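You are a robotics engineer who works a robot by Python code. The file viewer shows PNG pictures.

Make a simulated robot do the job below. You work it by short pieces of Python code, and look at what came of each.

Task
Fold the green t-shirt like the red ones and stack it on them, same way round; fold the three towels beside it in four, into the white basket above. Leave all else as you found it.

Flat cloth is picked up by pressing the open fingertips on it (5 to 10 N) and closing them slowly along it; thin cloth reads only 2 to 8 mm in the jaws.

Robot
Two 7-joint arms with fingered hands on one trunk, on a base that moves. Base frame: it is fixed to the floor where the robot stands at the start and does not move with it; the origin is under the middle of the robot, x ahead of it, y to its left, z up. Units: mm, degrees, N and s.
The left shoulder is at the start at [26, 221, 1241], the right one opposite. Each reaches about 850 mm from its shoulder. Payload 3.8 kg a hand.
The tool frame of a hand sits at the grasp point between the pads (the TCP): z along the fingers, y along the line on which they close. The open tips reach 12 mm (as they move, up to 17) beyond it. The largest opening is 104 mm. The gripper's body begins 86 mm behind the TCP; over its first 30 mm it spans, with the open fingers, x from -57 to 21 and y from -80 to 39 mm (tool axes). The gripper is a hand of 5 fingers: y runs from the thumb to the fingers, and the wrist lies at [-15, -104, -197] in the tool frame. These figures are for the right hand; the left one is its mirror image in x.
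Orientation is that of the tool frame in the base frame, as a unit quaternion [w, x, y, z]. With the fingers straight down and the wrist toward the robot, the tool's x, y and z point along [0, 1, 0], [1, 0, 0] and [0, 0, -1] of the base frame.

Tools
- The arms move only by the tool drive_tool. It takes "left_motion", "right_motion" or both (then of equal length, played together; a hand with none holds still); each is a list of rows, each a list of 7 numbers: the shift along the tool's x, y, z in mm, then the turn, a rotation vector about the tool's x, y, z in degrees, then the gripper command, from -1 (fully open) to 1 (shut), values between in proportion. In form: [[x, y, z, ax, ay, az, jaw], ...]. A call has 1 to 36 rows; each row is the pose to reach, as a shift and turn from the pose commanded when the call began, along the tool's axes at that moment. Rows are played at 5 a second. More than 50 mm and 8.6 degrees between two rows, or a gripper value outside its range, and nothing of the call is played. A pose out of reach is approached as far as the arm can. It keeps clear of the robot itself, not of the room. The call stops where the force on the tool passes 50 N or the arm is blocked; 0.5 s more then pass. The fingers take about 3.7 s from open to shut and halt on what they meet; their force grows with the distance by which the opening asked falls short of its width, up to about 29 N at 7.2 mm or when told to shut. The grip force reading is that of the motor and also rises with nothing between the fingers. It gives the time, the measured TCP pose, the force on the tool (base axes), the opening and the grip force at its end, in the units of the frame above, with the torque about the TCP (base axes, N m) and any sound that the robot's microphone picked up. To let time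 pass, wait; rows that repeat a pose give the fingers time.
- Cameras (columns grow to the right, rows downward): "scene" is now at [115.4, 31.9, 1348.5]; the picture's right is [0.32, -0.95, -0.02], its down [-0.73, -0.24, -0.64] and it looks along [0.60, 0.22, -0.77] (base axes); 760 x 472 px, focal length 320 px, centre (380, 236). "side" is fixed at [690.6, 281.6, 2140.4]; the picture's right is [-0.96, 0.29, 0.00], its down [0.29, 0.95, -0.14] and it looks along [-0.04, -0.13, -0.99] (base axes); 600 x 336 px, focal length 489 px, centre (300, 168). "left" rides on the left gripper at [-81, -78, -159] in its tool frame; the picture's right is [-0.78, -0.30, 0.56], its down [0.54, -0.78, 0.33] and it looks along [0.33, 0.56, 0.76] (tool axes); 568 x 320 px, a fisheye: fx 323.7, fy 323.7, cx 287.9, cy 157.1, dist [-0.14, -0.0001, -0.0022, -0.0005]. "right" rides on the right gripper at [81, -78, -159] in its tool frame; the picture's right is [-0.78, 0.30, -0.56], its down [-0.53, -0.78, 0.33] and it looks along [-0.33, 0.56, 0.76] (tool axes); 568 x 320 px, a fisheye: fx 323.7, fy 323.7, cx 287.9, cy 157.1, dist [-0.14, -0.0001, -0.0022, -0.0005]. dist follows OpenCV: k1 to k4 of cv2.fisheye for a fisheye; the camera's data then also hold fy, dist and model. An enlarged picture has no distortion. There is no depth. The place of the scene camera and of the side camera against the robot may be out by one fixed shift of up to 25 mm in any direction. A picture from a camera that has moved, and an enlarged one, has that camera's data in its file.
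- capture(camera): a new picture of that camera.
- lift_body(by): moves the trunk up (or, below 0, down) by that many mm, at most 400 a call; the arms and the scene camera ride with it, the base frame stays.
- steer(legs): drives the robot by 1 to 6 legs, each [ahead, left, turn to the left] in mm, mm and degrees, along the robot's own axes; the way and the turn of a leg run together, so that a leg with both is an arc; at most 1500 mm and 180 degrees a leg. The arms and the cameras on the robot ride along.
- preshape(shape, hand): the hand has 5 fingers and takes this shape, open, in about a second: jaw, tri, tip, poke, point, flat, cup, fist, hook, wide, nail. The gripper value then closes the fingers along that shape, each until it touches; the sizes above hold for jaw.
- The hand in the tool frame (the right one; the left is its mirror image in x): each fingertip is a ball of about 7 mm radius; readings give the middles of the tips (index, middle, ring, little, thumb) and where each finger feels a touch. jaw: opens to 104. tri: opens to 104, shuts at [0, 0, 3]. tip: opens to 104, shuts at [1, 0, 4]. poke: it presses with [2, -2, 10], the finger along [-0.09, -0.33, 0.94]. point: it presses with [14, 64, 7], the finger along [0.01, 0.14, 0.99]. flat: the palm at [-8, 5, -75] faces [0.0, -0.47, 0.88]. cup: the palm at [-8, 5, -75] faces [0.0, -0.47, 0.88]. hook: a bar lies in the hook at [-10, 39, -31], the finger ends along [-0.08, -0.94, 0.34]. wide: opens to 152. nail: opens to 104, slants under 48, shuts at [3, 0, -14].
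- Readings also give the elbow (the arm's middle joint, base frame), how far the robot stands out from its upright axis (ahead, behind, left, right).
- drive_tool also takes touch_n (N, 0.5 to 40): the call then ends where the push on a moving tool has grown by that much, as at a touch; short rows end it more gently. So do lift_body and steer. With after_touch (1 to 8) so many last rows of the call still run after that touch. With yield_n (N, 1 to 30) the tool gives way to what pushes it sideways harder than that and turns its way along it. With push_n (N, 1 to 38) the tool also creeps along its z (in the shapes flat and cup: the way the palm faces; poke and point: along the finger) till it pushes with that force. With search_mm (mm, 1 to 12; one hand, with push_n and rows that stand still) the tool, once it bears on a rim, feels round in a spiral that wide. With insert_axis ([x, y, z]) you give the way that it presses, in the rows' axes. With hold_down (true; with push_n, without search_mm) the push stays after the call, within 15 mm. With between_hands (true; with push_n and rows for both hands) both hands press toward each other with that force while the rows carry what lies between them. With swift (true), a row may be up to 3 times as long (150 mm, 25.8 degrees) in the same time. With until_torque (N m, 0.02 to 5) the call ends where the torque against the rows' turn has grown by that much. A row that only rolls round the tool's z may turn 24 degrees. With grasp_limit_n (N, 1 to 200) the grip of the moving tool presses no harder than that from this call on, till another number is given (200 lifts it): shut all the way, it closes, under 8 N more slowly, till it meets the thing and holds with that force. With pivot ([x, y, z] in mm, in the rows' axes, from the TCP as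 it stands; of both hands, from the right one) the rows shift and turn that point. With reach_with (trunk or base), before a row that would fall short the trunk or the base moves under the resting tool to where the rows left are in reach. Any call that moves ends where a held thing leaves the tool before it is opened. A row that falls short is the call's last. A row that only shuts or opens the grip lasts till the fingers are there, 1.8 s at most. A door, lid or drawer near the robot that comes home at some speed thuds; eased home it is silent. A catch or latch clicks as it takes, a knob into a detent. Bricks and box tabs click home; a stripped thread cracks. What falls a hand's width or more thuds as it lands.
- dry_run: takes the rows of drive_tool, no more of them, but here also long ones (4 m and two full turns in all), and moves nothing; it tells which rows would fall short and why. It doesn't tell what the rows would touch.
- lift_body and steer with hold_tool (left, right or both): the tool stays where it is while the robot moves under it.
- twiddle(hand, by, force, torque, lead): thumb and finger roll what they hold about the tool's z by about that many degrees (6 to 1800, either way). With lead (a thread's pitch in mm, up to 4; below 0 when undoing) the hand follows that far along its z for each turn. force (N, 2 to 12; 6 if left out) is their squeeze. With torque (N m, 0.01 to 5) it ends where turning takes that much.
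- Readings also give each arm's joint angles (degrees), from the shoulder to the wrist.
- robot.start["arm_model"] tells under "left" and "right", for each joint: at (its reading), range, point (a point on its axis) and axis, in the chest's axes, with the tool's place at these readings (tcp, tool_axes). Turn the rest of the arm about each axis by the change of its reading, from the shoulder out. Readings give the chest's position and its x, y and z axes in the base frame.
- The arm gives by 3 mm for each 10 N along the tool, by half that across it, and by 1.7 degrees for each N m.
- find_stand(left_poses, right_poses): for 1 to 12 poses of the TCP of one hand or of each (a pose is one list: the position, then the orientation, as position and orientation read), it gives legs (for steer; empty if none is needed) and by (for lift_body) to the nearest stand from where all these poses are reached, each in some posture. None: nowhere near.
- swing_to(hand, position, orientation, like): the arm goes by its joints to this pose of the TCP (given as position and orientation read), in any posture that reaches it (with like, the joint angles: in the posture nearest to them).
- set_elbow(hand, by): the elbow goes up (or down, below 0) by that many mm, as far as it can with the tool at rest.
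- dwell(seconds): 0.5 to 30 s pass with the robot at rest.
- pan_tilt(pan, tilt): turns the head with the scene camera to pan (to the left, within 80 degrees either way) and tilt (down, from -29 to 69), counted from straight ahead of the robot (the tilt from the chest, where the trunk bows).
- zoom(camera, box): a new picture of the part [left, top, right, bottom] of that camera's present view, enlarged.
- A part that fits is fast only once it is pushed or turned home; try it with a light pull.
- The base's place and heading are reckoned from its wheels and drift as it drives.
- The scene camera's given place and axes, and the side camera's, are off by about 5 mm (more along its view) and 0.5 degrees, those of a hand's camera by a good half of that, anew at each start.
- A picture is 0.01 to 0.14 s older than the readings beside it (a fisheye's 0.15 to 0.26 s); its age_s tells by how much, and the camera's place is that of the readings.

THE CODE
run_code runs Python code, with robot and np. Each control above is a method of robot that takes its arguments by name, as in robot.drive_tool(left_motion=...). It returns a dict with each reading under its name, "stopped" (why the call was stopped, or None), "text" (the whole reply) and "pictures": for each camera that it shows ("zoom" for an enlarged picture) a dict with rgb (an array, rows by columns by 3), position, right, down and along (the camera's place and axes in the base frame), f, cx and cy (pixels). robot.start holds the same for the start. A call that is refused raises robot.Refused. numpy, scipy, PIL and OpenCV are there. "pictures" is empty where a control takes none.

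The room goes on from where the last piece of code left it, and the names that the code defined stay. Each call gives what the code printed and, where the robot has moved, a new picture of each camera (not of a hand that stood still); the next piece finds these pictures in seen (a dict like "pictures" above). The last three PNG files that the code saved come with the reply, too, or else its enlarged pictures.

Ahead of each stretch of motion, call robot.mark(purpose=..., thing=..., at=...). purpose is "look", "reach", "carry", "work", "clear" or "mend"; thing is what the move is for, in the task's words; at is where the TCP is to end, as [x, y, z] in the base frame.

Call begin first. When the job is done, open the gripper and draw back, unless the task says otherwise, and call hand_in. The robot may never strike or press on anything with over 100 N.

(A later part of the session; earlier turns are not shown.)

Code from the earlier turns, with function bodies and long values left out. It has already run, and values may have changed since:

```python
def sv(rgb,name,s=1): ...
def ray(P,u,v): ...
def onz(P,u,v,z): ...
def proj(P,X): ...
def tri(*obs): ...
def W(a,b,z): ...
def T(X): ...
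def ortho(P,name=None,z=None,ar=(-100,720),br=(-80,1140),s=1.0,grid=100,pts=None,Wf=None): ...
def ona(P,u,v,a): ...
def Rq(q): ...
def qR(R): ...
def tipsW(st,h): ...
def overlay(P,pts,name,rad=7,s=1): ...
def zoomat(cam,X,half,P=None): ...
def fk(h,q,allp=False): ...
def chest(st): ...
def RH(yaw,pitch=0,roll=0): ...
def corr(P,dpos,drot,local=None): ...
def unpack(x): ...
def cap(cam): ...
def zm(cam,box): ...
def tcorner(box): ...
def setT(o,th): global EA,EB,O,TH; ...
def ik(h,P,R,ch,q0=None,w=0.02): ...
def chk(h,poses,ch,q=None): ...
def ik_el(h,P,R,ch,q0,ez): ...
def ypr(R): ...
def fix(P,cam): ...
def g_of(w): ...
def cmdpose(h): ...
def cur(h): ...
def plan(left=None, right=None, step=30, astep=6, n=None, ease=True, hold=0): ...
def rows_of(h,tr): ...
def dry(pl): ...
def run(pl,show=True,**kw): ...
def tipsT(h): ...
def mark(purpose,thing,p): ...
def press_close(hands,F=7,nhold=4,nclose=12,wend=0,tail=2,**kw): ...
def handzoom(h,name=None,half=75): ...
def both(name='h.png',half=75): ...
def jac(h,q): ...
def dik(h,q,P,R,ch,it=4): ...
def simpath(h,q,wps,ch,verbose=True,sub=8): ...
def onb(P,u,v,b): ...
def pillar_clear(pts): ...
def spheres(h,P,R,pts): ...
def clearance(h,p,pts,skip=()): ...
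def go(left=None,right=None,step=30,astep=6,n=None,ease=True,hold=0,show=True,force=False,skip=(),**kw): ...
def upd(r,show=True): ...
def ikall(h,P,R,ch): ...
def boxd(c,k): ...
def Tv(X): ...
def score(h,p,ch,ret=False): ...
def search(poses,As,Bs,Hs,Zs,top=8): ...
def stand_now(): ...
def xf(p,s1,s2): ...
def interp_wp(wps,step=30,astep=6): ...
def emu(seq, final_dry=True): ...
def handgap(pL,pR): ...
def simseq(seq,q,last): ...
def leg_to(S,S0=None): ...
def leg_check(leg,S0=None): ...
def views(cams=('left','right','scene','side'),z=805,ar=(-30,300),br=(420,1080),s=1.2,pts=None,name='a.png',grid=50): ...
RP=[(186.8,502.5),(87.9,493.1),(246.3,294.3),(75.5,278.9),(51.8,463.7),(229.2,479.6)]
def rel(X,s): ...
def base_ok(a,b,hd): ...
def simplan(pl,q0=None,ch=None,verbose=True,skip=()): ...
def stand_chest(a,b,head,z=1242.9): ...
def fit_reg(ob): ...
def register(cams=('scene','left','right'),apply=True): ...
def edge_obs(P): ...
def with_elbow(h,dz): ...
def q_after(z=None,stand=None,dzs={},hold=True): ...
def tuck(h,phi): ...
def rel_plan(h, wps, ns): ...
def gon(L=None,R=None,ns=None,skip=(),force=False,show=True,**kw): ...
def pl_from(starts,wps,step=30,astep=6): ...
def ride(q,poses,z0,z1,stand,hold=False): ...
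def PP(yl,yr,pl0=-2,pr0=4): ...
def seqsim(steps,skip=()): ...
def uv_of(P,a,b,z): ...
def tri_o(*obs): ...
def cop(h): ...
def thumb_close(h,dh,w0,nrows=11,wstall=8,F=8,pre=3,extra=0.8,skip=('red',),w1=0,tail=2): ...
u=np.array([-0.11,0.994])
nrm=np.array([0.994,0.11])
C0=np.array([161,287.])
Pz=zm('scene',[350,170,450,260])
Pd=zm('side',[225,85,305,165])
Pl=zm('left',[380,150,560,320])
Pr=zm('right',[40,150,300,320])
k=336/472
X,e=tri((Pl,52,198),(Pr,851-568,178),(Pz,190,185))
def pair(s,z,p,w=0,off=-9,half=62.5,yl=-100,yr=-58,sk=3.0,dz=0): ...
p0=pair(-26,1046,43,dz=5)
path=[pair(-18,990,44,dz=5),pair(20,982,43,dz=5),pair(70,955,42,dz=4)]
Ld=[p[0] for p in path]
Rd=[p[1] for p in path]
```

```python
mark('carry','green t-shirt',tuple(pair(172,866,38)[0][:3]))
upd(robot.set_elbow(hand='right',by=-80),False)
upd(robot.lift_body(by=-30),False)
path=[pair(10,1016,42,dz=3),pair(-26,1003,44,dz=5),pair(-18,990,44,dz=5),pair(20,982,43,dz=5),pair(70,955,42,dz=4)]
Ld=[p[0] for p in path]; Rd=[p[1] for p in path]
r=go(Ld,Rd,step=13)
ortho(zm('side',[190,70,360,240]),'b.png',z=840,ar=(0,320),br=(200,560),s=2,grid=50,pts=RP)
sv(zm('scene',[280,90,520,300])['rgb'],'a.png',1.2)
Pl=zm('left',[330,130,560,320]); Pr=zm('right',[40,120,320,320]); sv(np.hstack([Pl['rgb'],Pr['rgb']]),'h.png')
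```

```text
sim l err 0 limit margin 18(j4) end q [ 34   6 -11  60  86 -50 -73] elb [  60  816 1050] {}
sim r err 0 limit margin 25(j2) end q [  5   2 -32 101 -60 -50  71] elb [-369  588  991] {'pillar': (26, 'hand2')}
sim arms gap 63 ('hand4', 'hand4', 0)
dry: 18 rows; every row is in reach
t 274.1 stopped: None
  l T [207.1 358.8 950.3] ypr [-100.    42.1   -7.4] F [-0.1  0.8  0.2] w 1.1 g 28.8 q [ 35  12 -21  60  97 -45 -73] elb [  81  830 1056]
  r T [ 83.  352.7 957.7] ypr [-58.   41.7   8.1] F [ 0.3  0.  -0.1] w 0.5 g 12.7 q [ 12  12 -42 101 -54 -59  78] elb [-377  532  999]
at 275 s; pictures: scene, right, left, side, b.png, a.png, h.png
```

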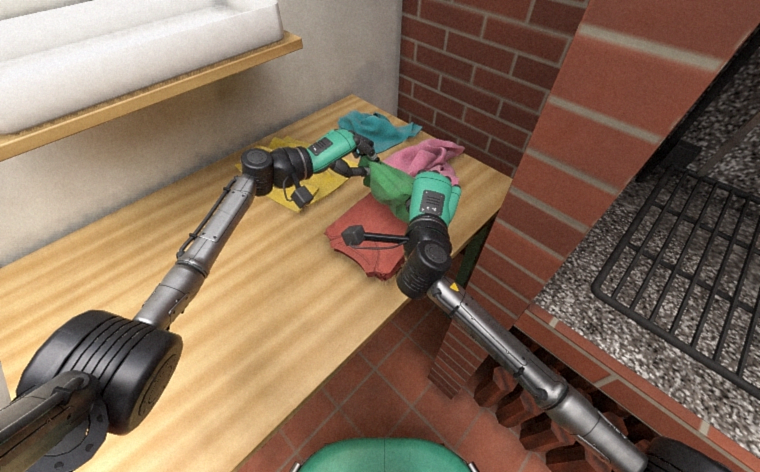

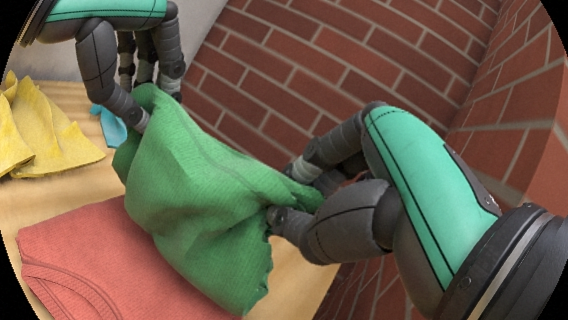

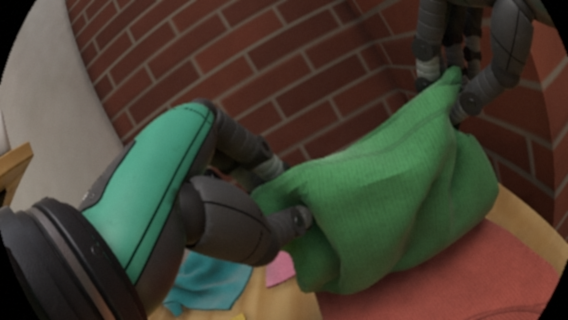

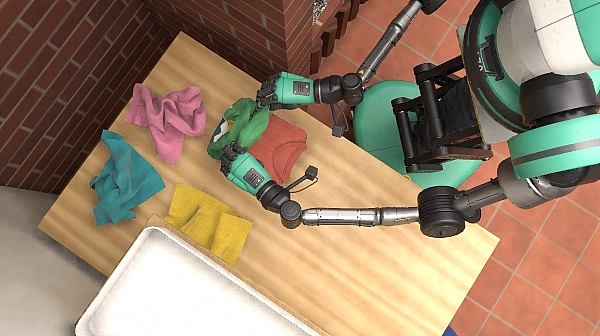

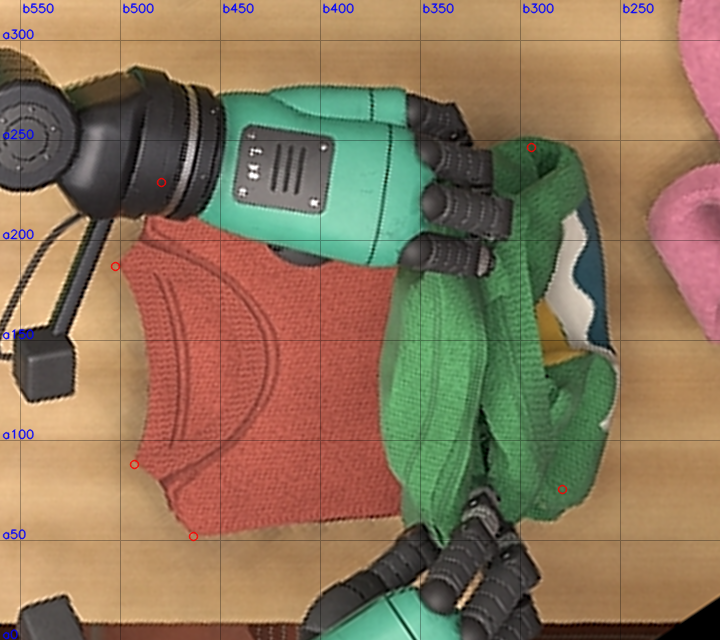

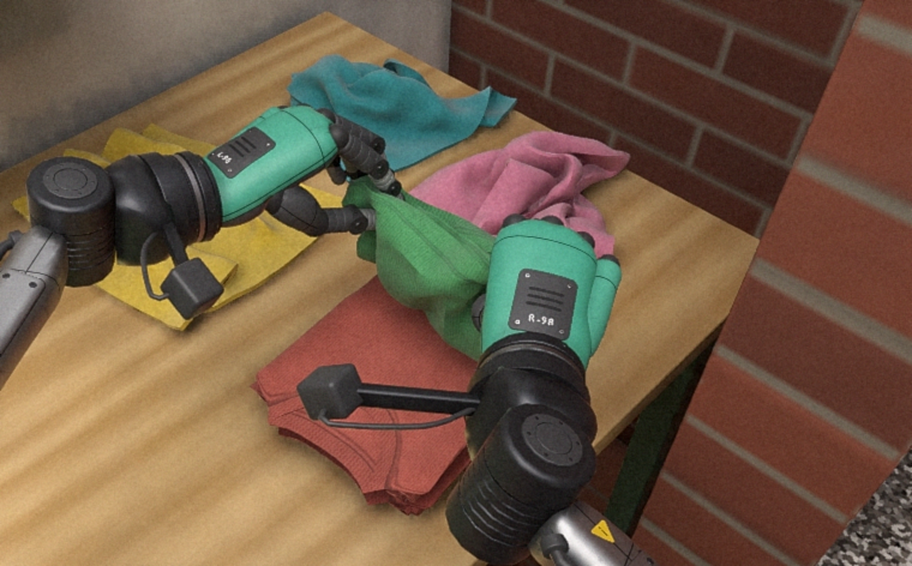

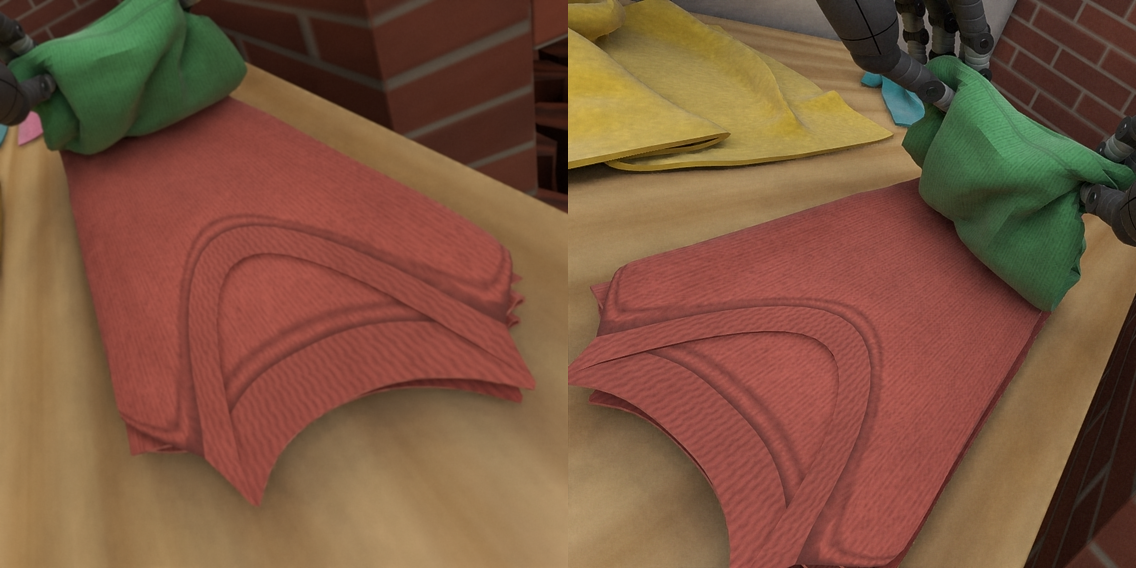

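```python
path=[pair(105,945,42,dz=3),pair(135,922,41,dz=2)]
Ld=[p[0] for p in path]; Rd=[p[1] for p in path]
r=go(Ld,Rd,step=13,skip=('red',))
ortho(zm('side',[190,70,360,240]),'b.png',z=845,ar=(0,320),br=(200,560),s=2,grid=50,pts=RP)
sv(zm('scene',[280,120,500,300])['rgb'],'a.png',1.2)
Pl=zm('left',[270,100,530,320]); Pr=zm('right',[60,80,360,320]); sv(np.hstack([Pl['rgb'],Pr['rgb']]),'h.png')
```

```text
sim l err 0 limit margin 36(j2) end q [ 24  19 -19  72  98 -46 -73] elb [  69  890 1032] {}
sim r err 0 limit margin 32(j2) end q [  7   9 -48 101 -63 -63  84] elb [-386  563  991] {'pillar': (68, 'hand1')}
sim arms gap 64 ('hand4', 'hand4', 7)
dry: 8 rows; every row is in reach
t 276.6 stopped: None
  l T [200.1 423.1 919.8] ypr [-100.4   41.    -6.5] F [-0.4  0.6  0.2] w 1.1 g 29.1 q [ 24  18 -18  71  98 -47 -74] elb [  68  888 1033]
  r T [ 74.2 416.5 923.8] ypr [-58.3  41.1   7.8] F [ 0.1 -0.1 -0.7] w 0.5 g 13.0 q [  9  11 -51 100 -61 -65  86] elb [-385  552  995]
at 277 s; pictures: scene, right, left, side, b.png, a.png, h.png
```

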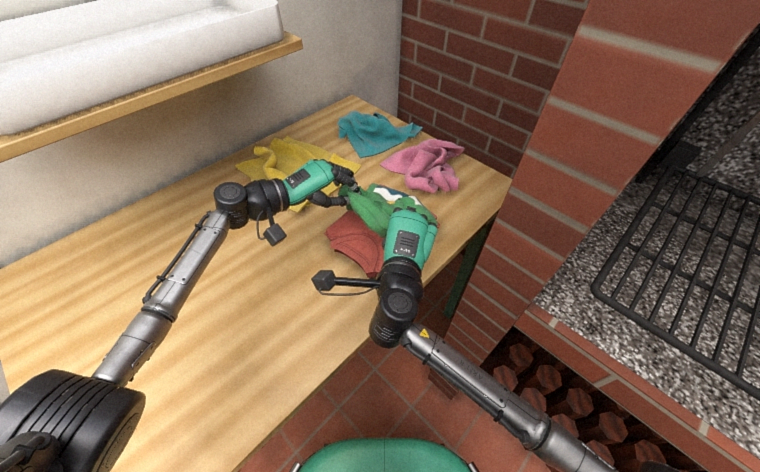

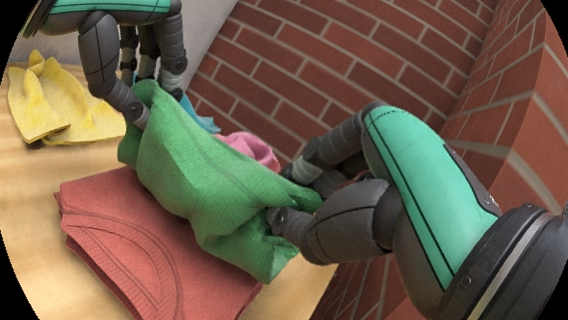

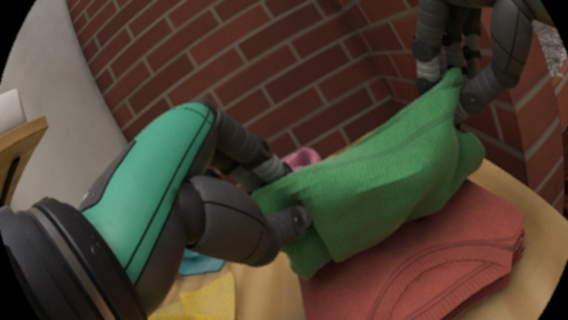

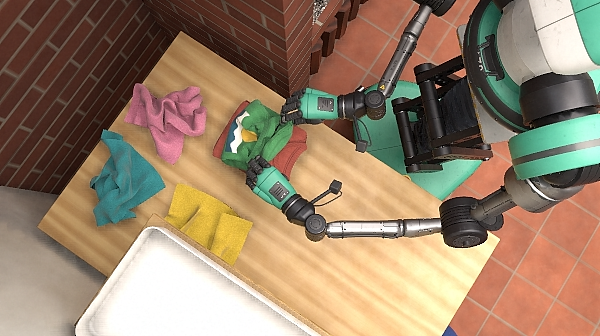

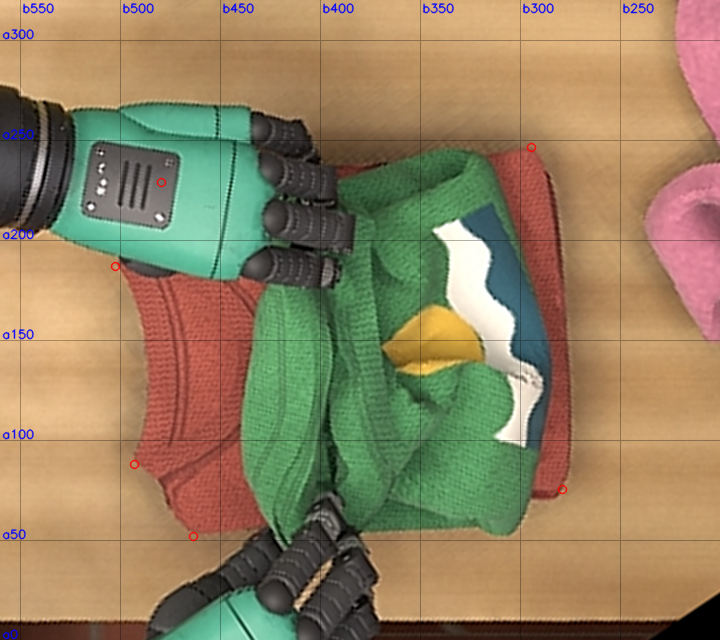

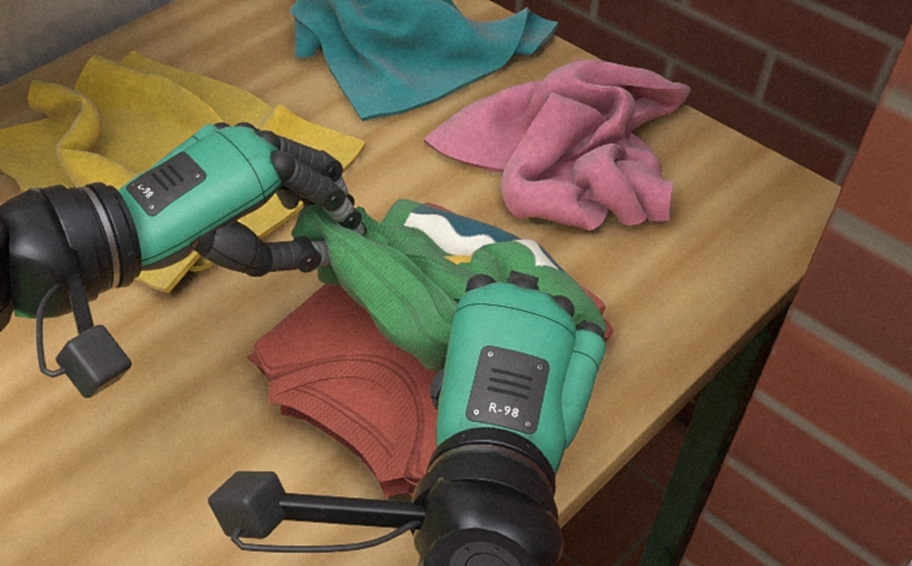

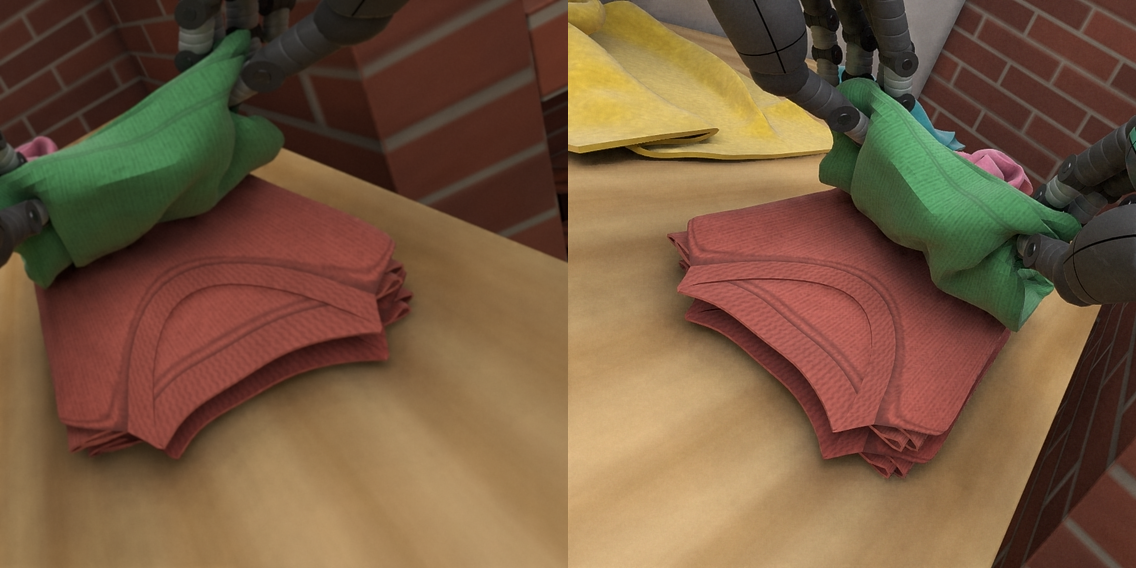

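```python
pA=pair(136,890,42,dz=1,sk=0,off=-6); pB=pair(138,866,42,dz=0,sk=-1,off=-4)
r=go([pA[0],pB[0]],[pA[1],pB[1]],step=12,skip=('red',))
ortho(zm('side',[190,70,360,240]),'b.png',z=850,ar=(0,320),br=(200,560),s=2,grid=50,pts=RP)
sv(zm('scene',[300,150,480,300])['rgb'],'a.png',1.2)
Pl=zm('left',[240,70,520,320]); Pr=zm('right',[80,40,380,320]); sv(np.hstack([Pl['rgb'],Pr['rgb']]),'h.png')
```

```text
sim l err 0 limit margin 36(j2) end q [ 26  13 -15  58 103 -49 -88] elb [  58  865 1031] {'table': (61, 'hand3')}
sim r err 0 limit margin 32(j2) end q [  9   9 -53  88 -68 -63  98] elb [-377  558  994] {'table': (61, 'hand3')}
sim arms gap 64 ('hand4', 'hand4', 4)
dry: 7 rows; every row is in reach
t 278.3 stopped: None
  l T [204.  423.7 867.8] ypr [-99.8  41.8  -7. ] F [0.4 1.1 3.9] w 1.1 g 28.7 q [ 25  13 -15  58 103 -49 -87] elb [  57  865 1031]
  r T [ 79.3 425.4 866.8] ypr [-57.8  42.3   8. ] F [ 0.4 -0.   1.8] w 0.5 g 12.9 q [  9   9 -53  88 -69 -62  98] elb [-378  560  994]
at 279 s; pictures: scene, right, left, side, b.png, a.png, h.png
```

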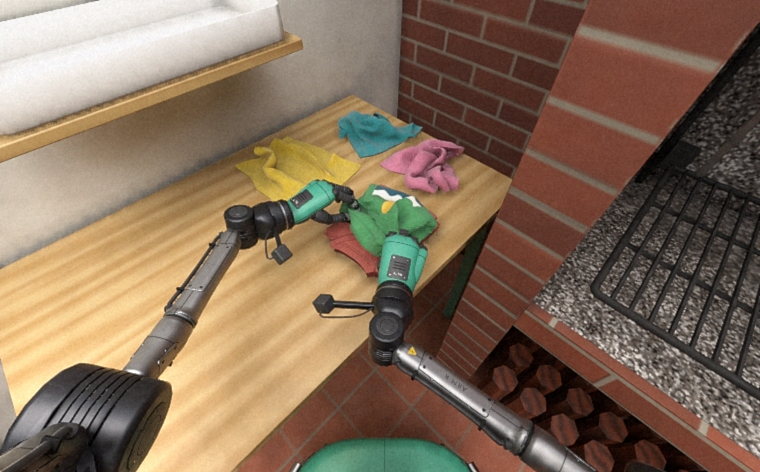

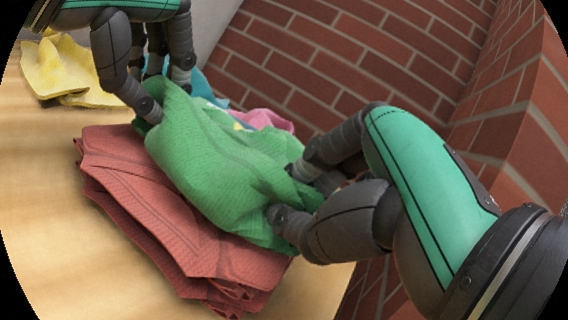

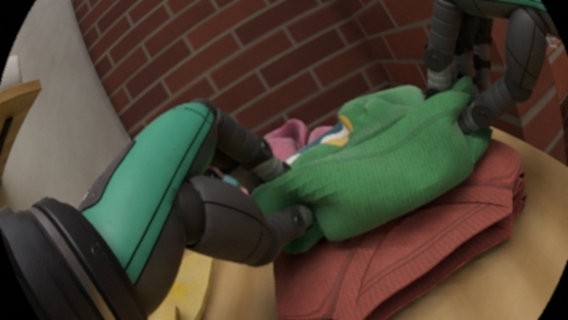

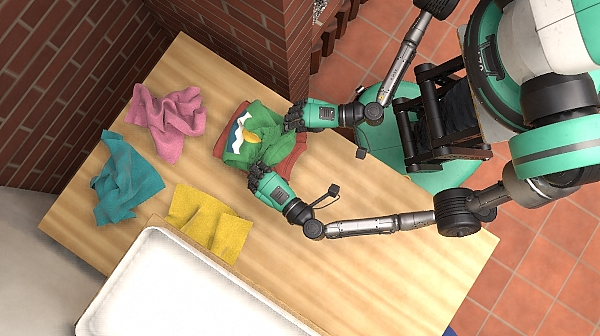

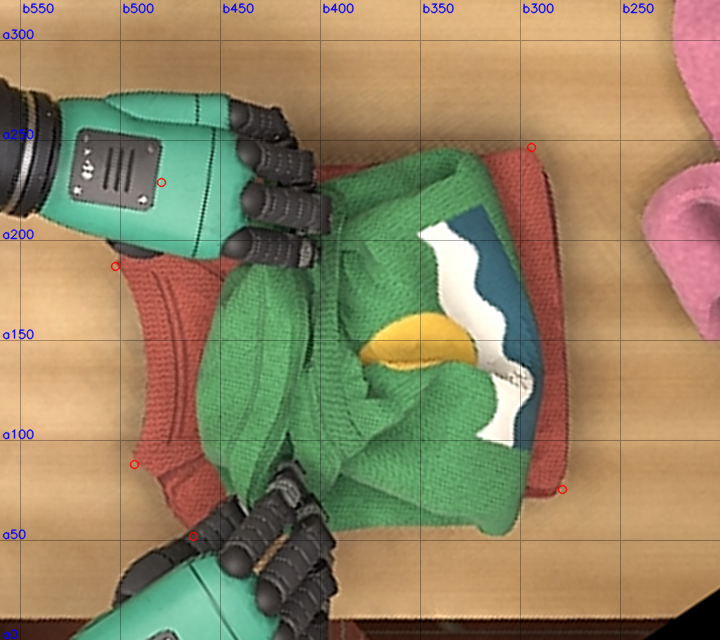

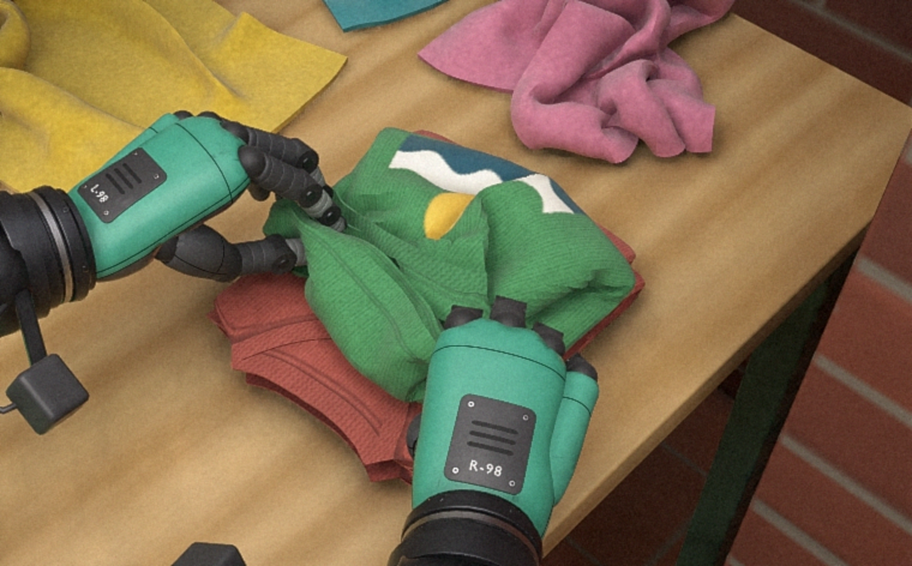

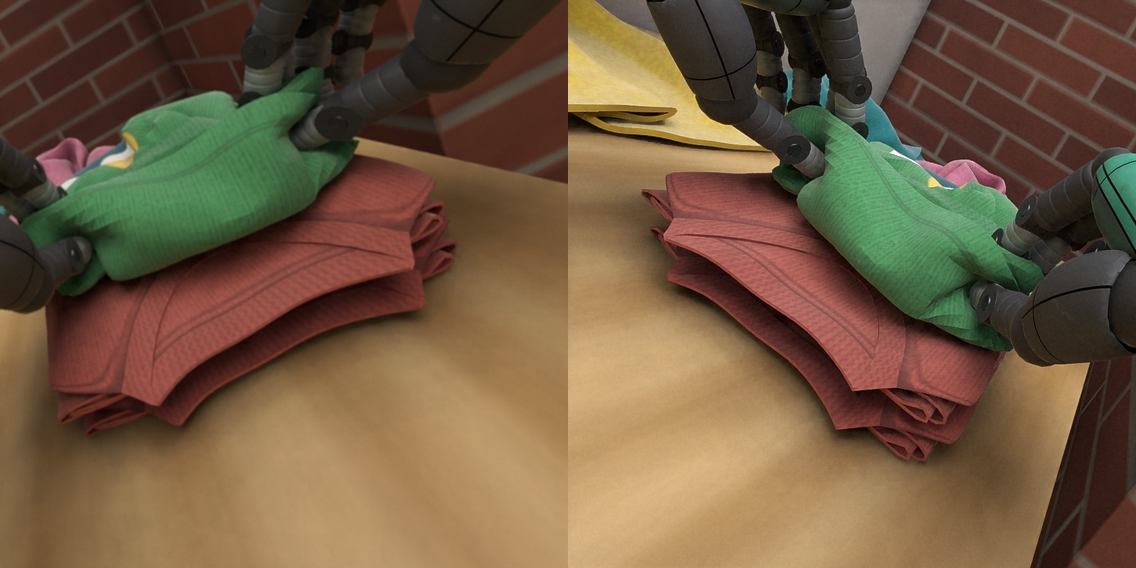

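```python
mark('clear','green t-shirt',(202,410,878))
L=[(203,418,873,-100,34,-7,20),(201,408,878,-100,22,-7,46)]
R=[(82,420,873,-58,34,8,20),(88,411,878,-58,22,8,46)]
r=gon(L,R,[5,6],skip=('red',))
ortho(zm('side',[190,70,360,240]),'b.png',z=850,ar=(0,320),br=(200,560),s=2,grid=50,pts=RP)
sv(zm('scene',[300,150,480,300])['rgb'],'a.png',1.2)
Pl=zm('left',[240,70,520,320]); Pr=zm('right',[80,40,380,320]); sv(np.hstack([Pl['rgb'],Pr['rgb']]),'h.png')
print(tipsT('left'),tipsT('right'))
```

```text
sim l err 0 limit margin 36(j2) end q [ 36  19 -31  62  81 -48 -55] elb [  97  852 1062] {'table': (65, 'hand3')}
sim r err 0 limit margin 30(j2) end q [ 13   8 -44  96 -36 -64  70] elb [-361  547  998] {'table': (65, 'hand3')}
sim arms gap 42 ('hand4', 'hand4', 10)
dry: 11 rows; every row is in reach
t 281.3 stopped: None
  l T [201.5 408.  877.4] ypr [-99.8  22.1  -7. ] F [-0.2  0.7  0.2] w 44.8 g 0.0 q [ 36  19 -32  63  82 -48 -55] elb [  99  854 1063]
  r T [ 88.8 411.1 877.2] ypr [-58.   21.8   8. ] F [-0.   0.1 -0.2] w 45.9 g 0.0 q [ 16  11 -48  96 -34 -66  74] elb [-360  528 1003]
[[191.5 379.7 885.8]
 [208.1 377.3 883.6]
 [225.6 374.9 884.2]
 [242.1 374.  895.4]
 [204.8 435.2 863.3]] [[107.5 389.8 885.1]
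 [ 94.2 379.4 882.8]
 [ 79.4 370.5 884. ]
 [ 63.3 365.4 894. ]
 [ 76.7 436.6 863.2]]
at 281 s; pictures: scene, right, left, side, b.png, a.png, h.png
```

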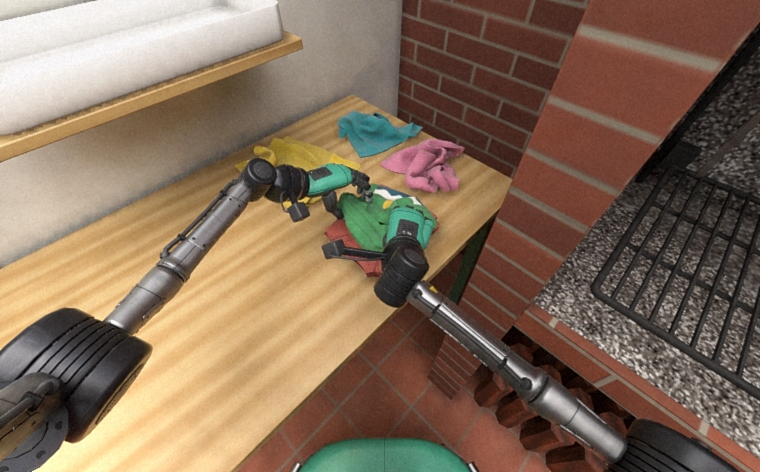

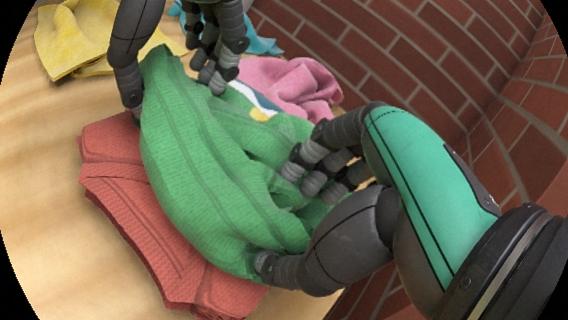

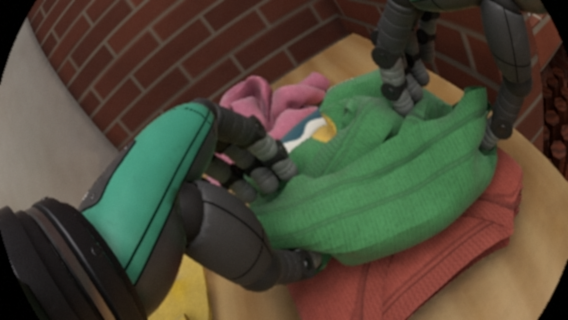

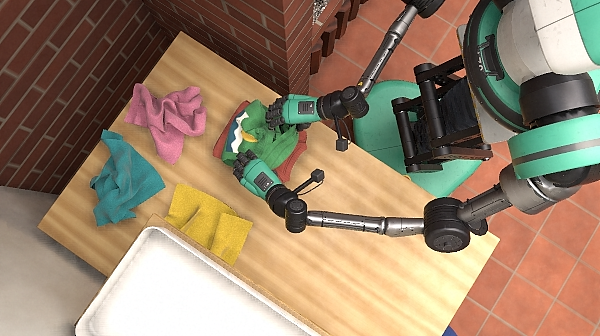

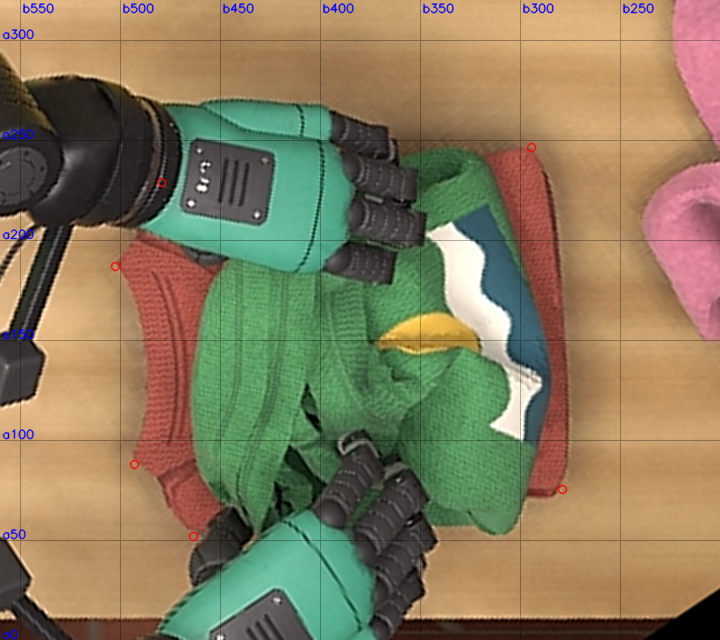

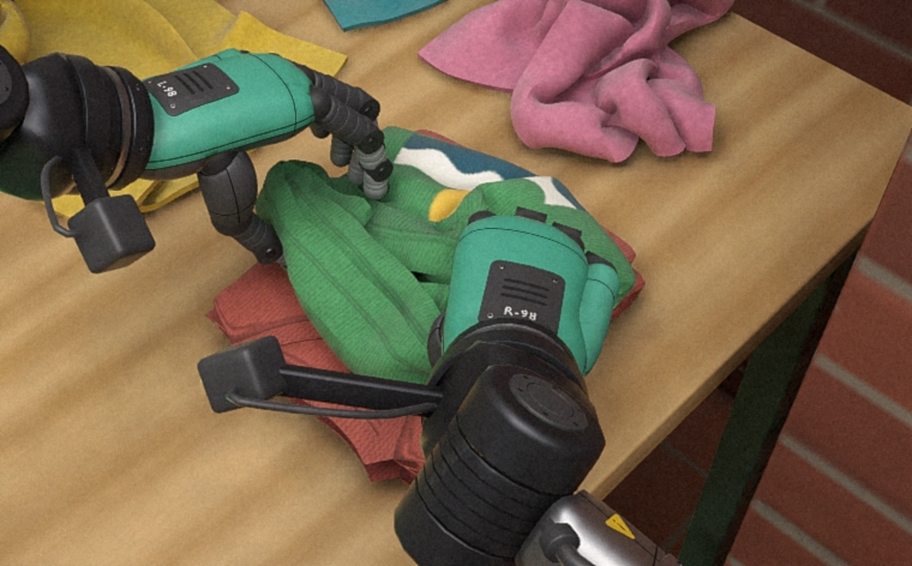

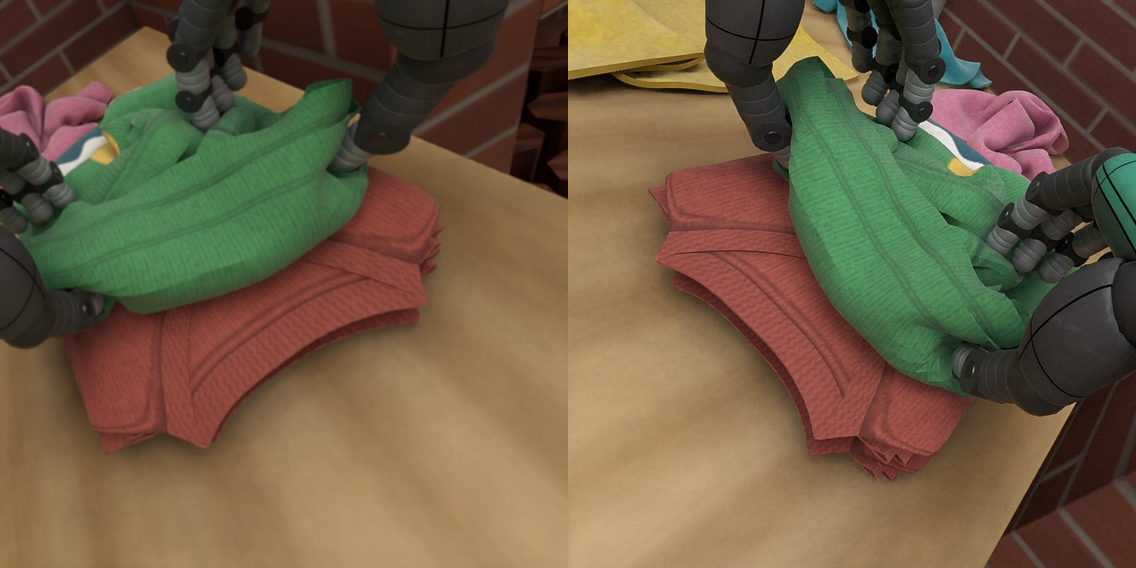

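```python
mark('work','green t-shirt',(196,470,877))
L=[(203,410,874,-102,4,-6,46),(201,440,877,-102,0,-5,46),(198,468,879,-102,0,-5,46)]
R=[(86,410,872,-60,10,5,46),(83,440,875,-62,8,4,46),(80,468,877,-62,8,4,46)]
r=go(L,R,step=9,astep=5,skip=('red',))
def look_stack(zl=850):
    ortho(zm('side',[190,70,360,240]),'b.png',z=zl,ar=(0,320),br=(200,560),s=2,grid=50,pts=RP)
    sv(zm('scene',[300,150,480,300])['rgb'],'a.png',1.2)
    Pl=zm('left',[240,40,520,320]); Pr=zm('right',[80,20,380,320]); sv(np.hstack([Pl['rgb'],Pr['rgb']]),'h.png')
look_stack()
print(tipsT('left'),tipsT('right'))
```

```text
sim l err 0 limit margin 39(j2) end q [ 42  27 -43  73  68 -62 -34] elb [ 130  870 1088] {}
sim r err 0 limit margin 26(j2) end q [ 17   4 -48  97 -26 -82  66] elb [-330  549 1003] {}
sim arms gap 17 ('hand4', 'hand4', 11)
dry: 12 rows; every row is in reach
t 284.2 stopped: None
  l T [198.1 467.9 878.9] ypr [-102.3   -0.1   -5.2] F [-0.1  0.2 -0.1] w 45.1 g 0.0 q [ 42  27 -42  73  68 -63 -34] elb [ 130  869 1088]
  r T [ 79.5 467.8 876.8] ypr [-61.9   7.9   4.2] F [-0.2 -0.2 -0.2] w 46.7 g 0.1 q [ 19   6 -51  97 -23 -83  69] elb [-330  535 1007]
[[185.5 439.6 875.4]
 [202.1 436.5 874. ]
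 [219.1 432.3 875.2]
 [234.1 425.9 886.6]
 [204.7 497.9 876.1]] [[ 99.1 444.  877. ]
 [ 84.  435.5 875.9]
 [ 69.1 426.8 878.1]
 [ 54.7 420.5 889.9]
 [ 66.6 495.7 869.7]]
at 284 s; pictures: scene, right, left, side, b.png, a.png, h.png
```

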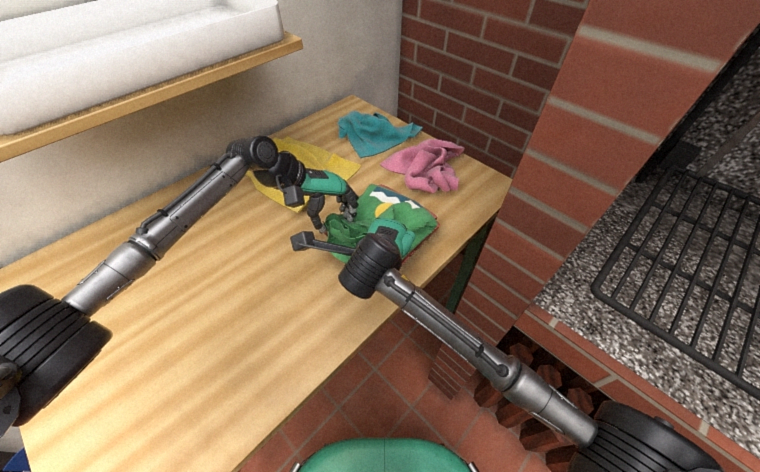

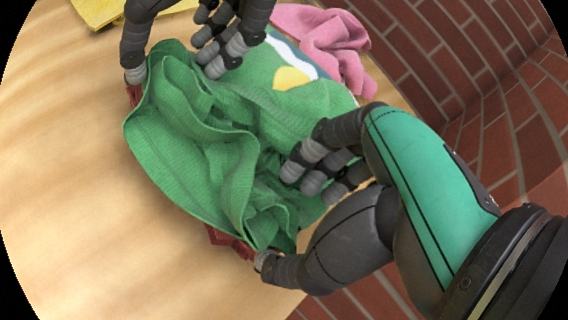

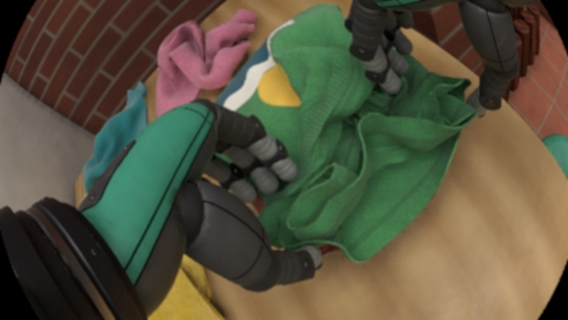

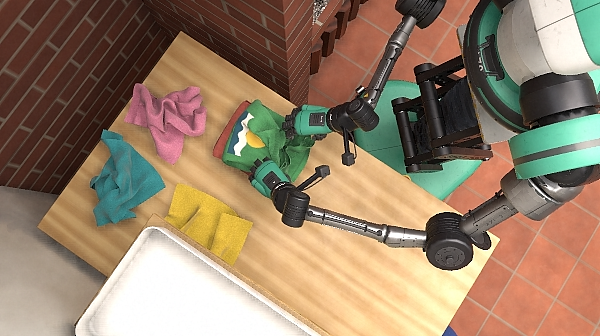

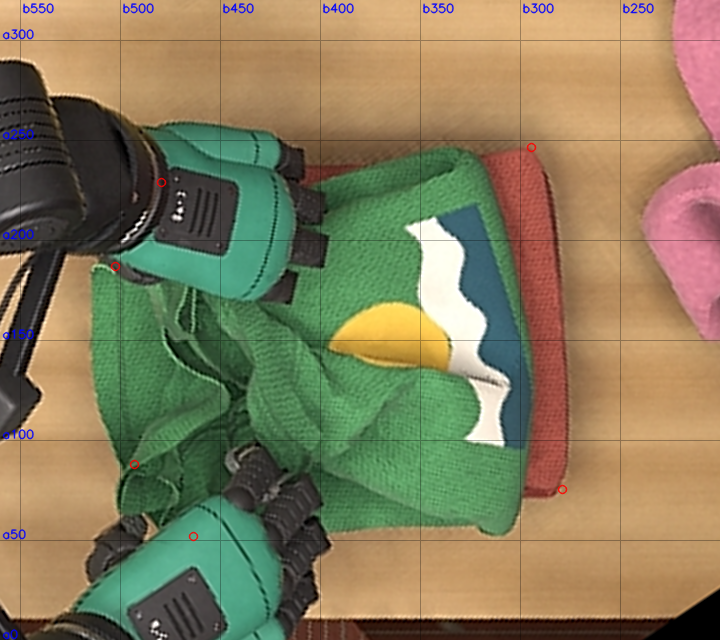

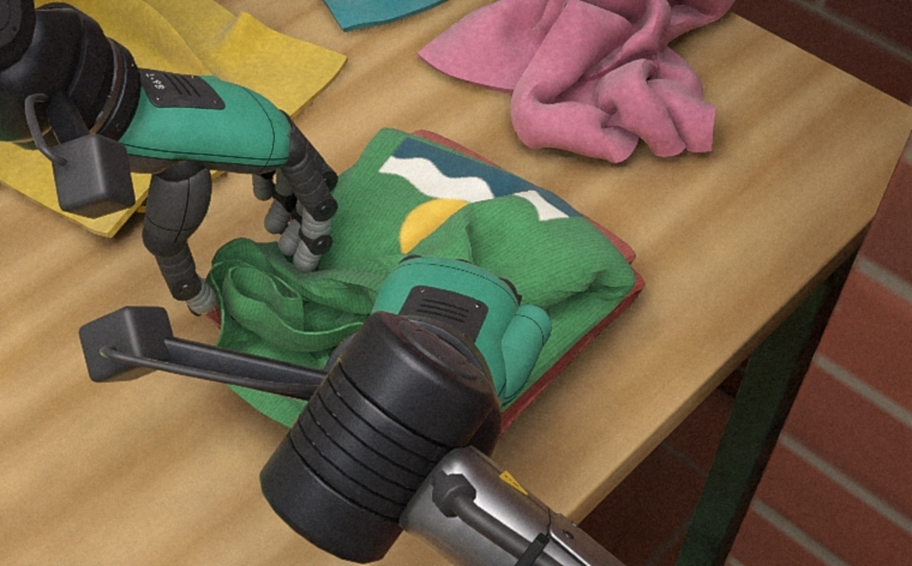

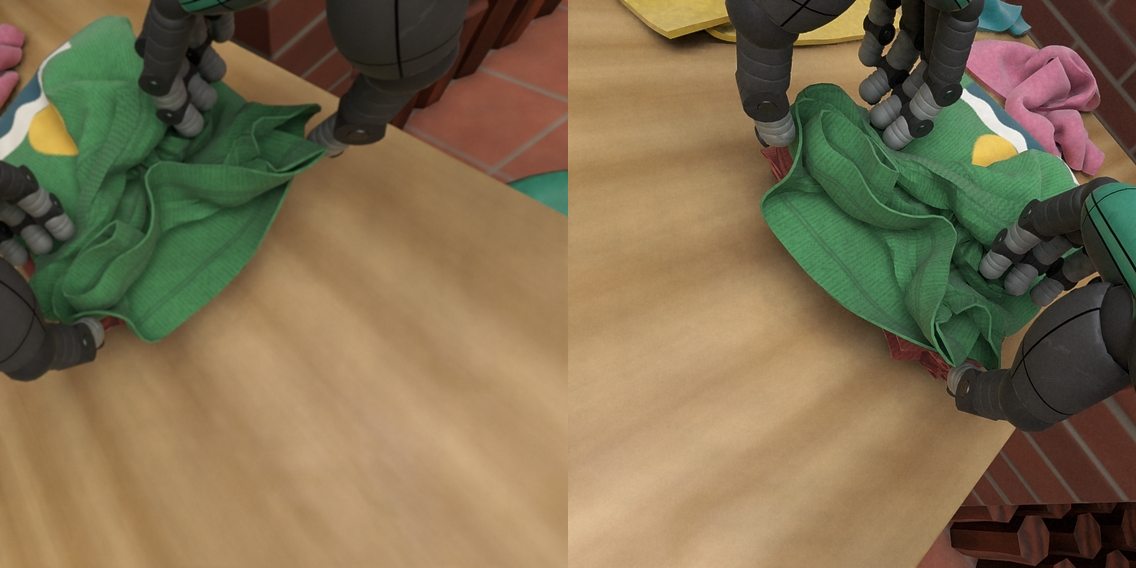

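```python
L=[(197,495,874,-102,-2,-5,46),(195,522,872,-102,-2,-5,46),(205,560,900,-102,2,-5,40),(225,600,925,-102,5,-5,36)]
R=[(77,495,872,-62,6,4,46),(74,522,870,-62,6,4,46),(76,560,900,-60,10,4,40),(85,600,925,-58,12,4,36)]
r=go(L,R,step=14,astep=5,skip=('red',))
look_stack()
```

```text
sim l err 0 limit margin 46(j4) end q [ 23  51 -29  97  83 -61 -38] elb [ 140 1010 1111] {'shelf': (68, 'hand5')}
sim r err 0 limit margin 19(j2) end q [ 16  -4 -65 102 -36 -95  72] elb [-307  587 1004] {}
sim arms gap 16 ('hand4', 'hand4', 1)
dry: 13 rows; every row is in reach
t 287.1 stopped: None
  l T [224.3 600.6 925. ] ypr [-101.9    5.1   -5. ] F [ 0.1  0.3 -0.4] w 36.7 g 0.1 q [ 24  52 -30  98  84 -60 -38] elb [ 141 1012 1114]
  r T [ 85.7 599.7 924.7] ypr [-58.1  11.9   3.9] F [-0.3 -0.  -0.5] w 37.0 g 0.0 q [ 21  -2 -68 101 -31 -98  76] elb [-298  565 1010]
at 287 s; pictures: scene, right, left, side, b.png, a.png, h.png
```

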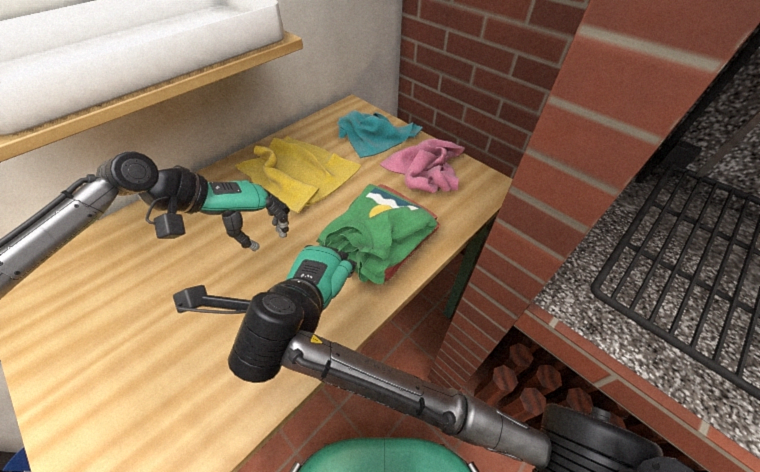

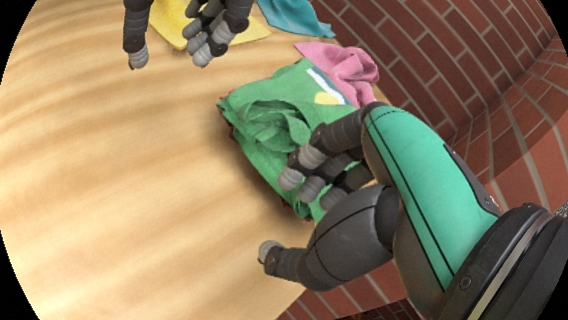

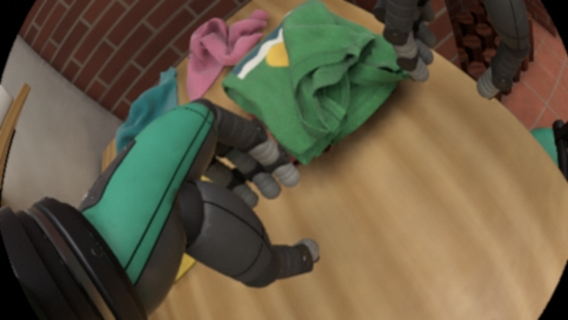

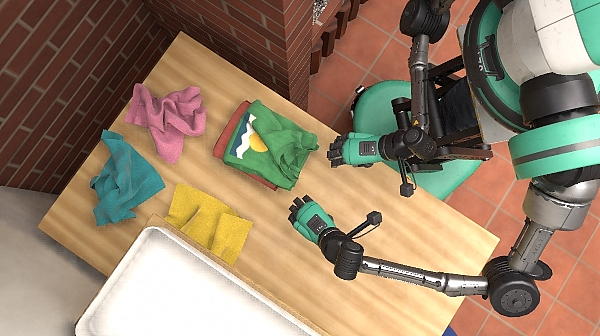

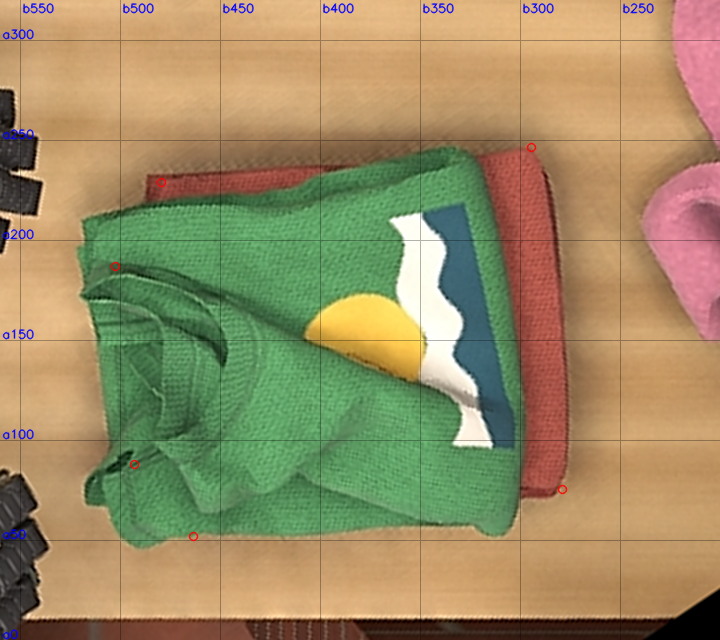

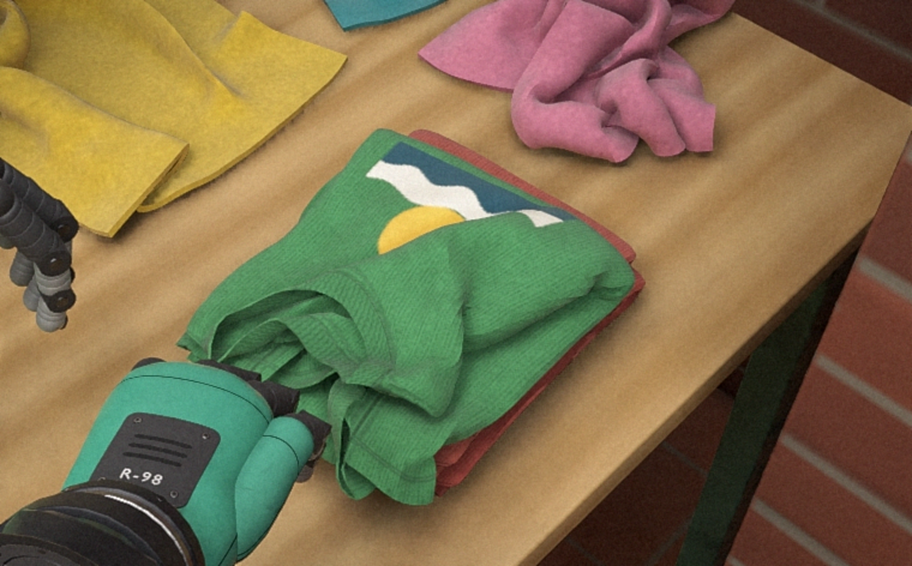

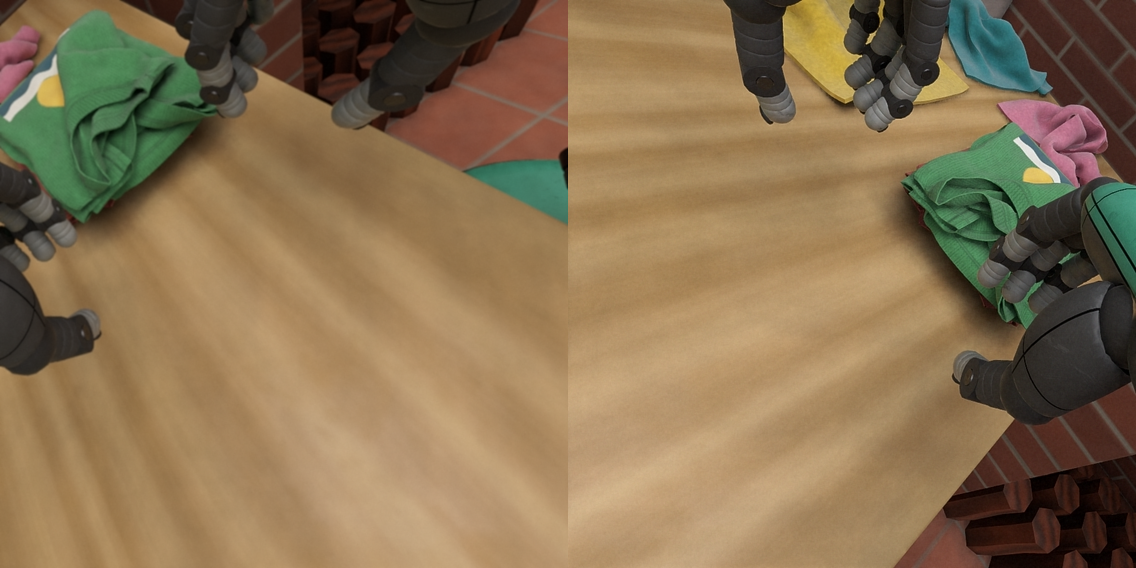

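```python
Pd=zm('side',[235,110,330,195]); sv(Pd['rgb'],'a.png',2.0)
Ps=zm('scene',[320,205,410,290]); sv(Ps['rgb'],'b.png',1.5)
Pl=zm('left',[260,20,420,170]); sv(Pl['rgb'],'h.png',1.6)
```

```text
at 287 s; pictures: a.png, b.png, h.png
```

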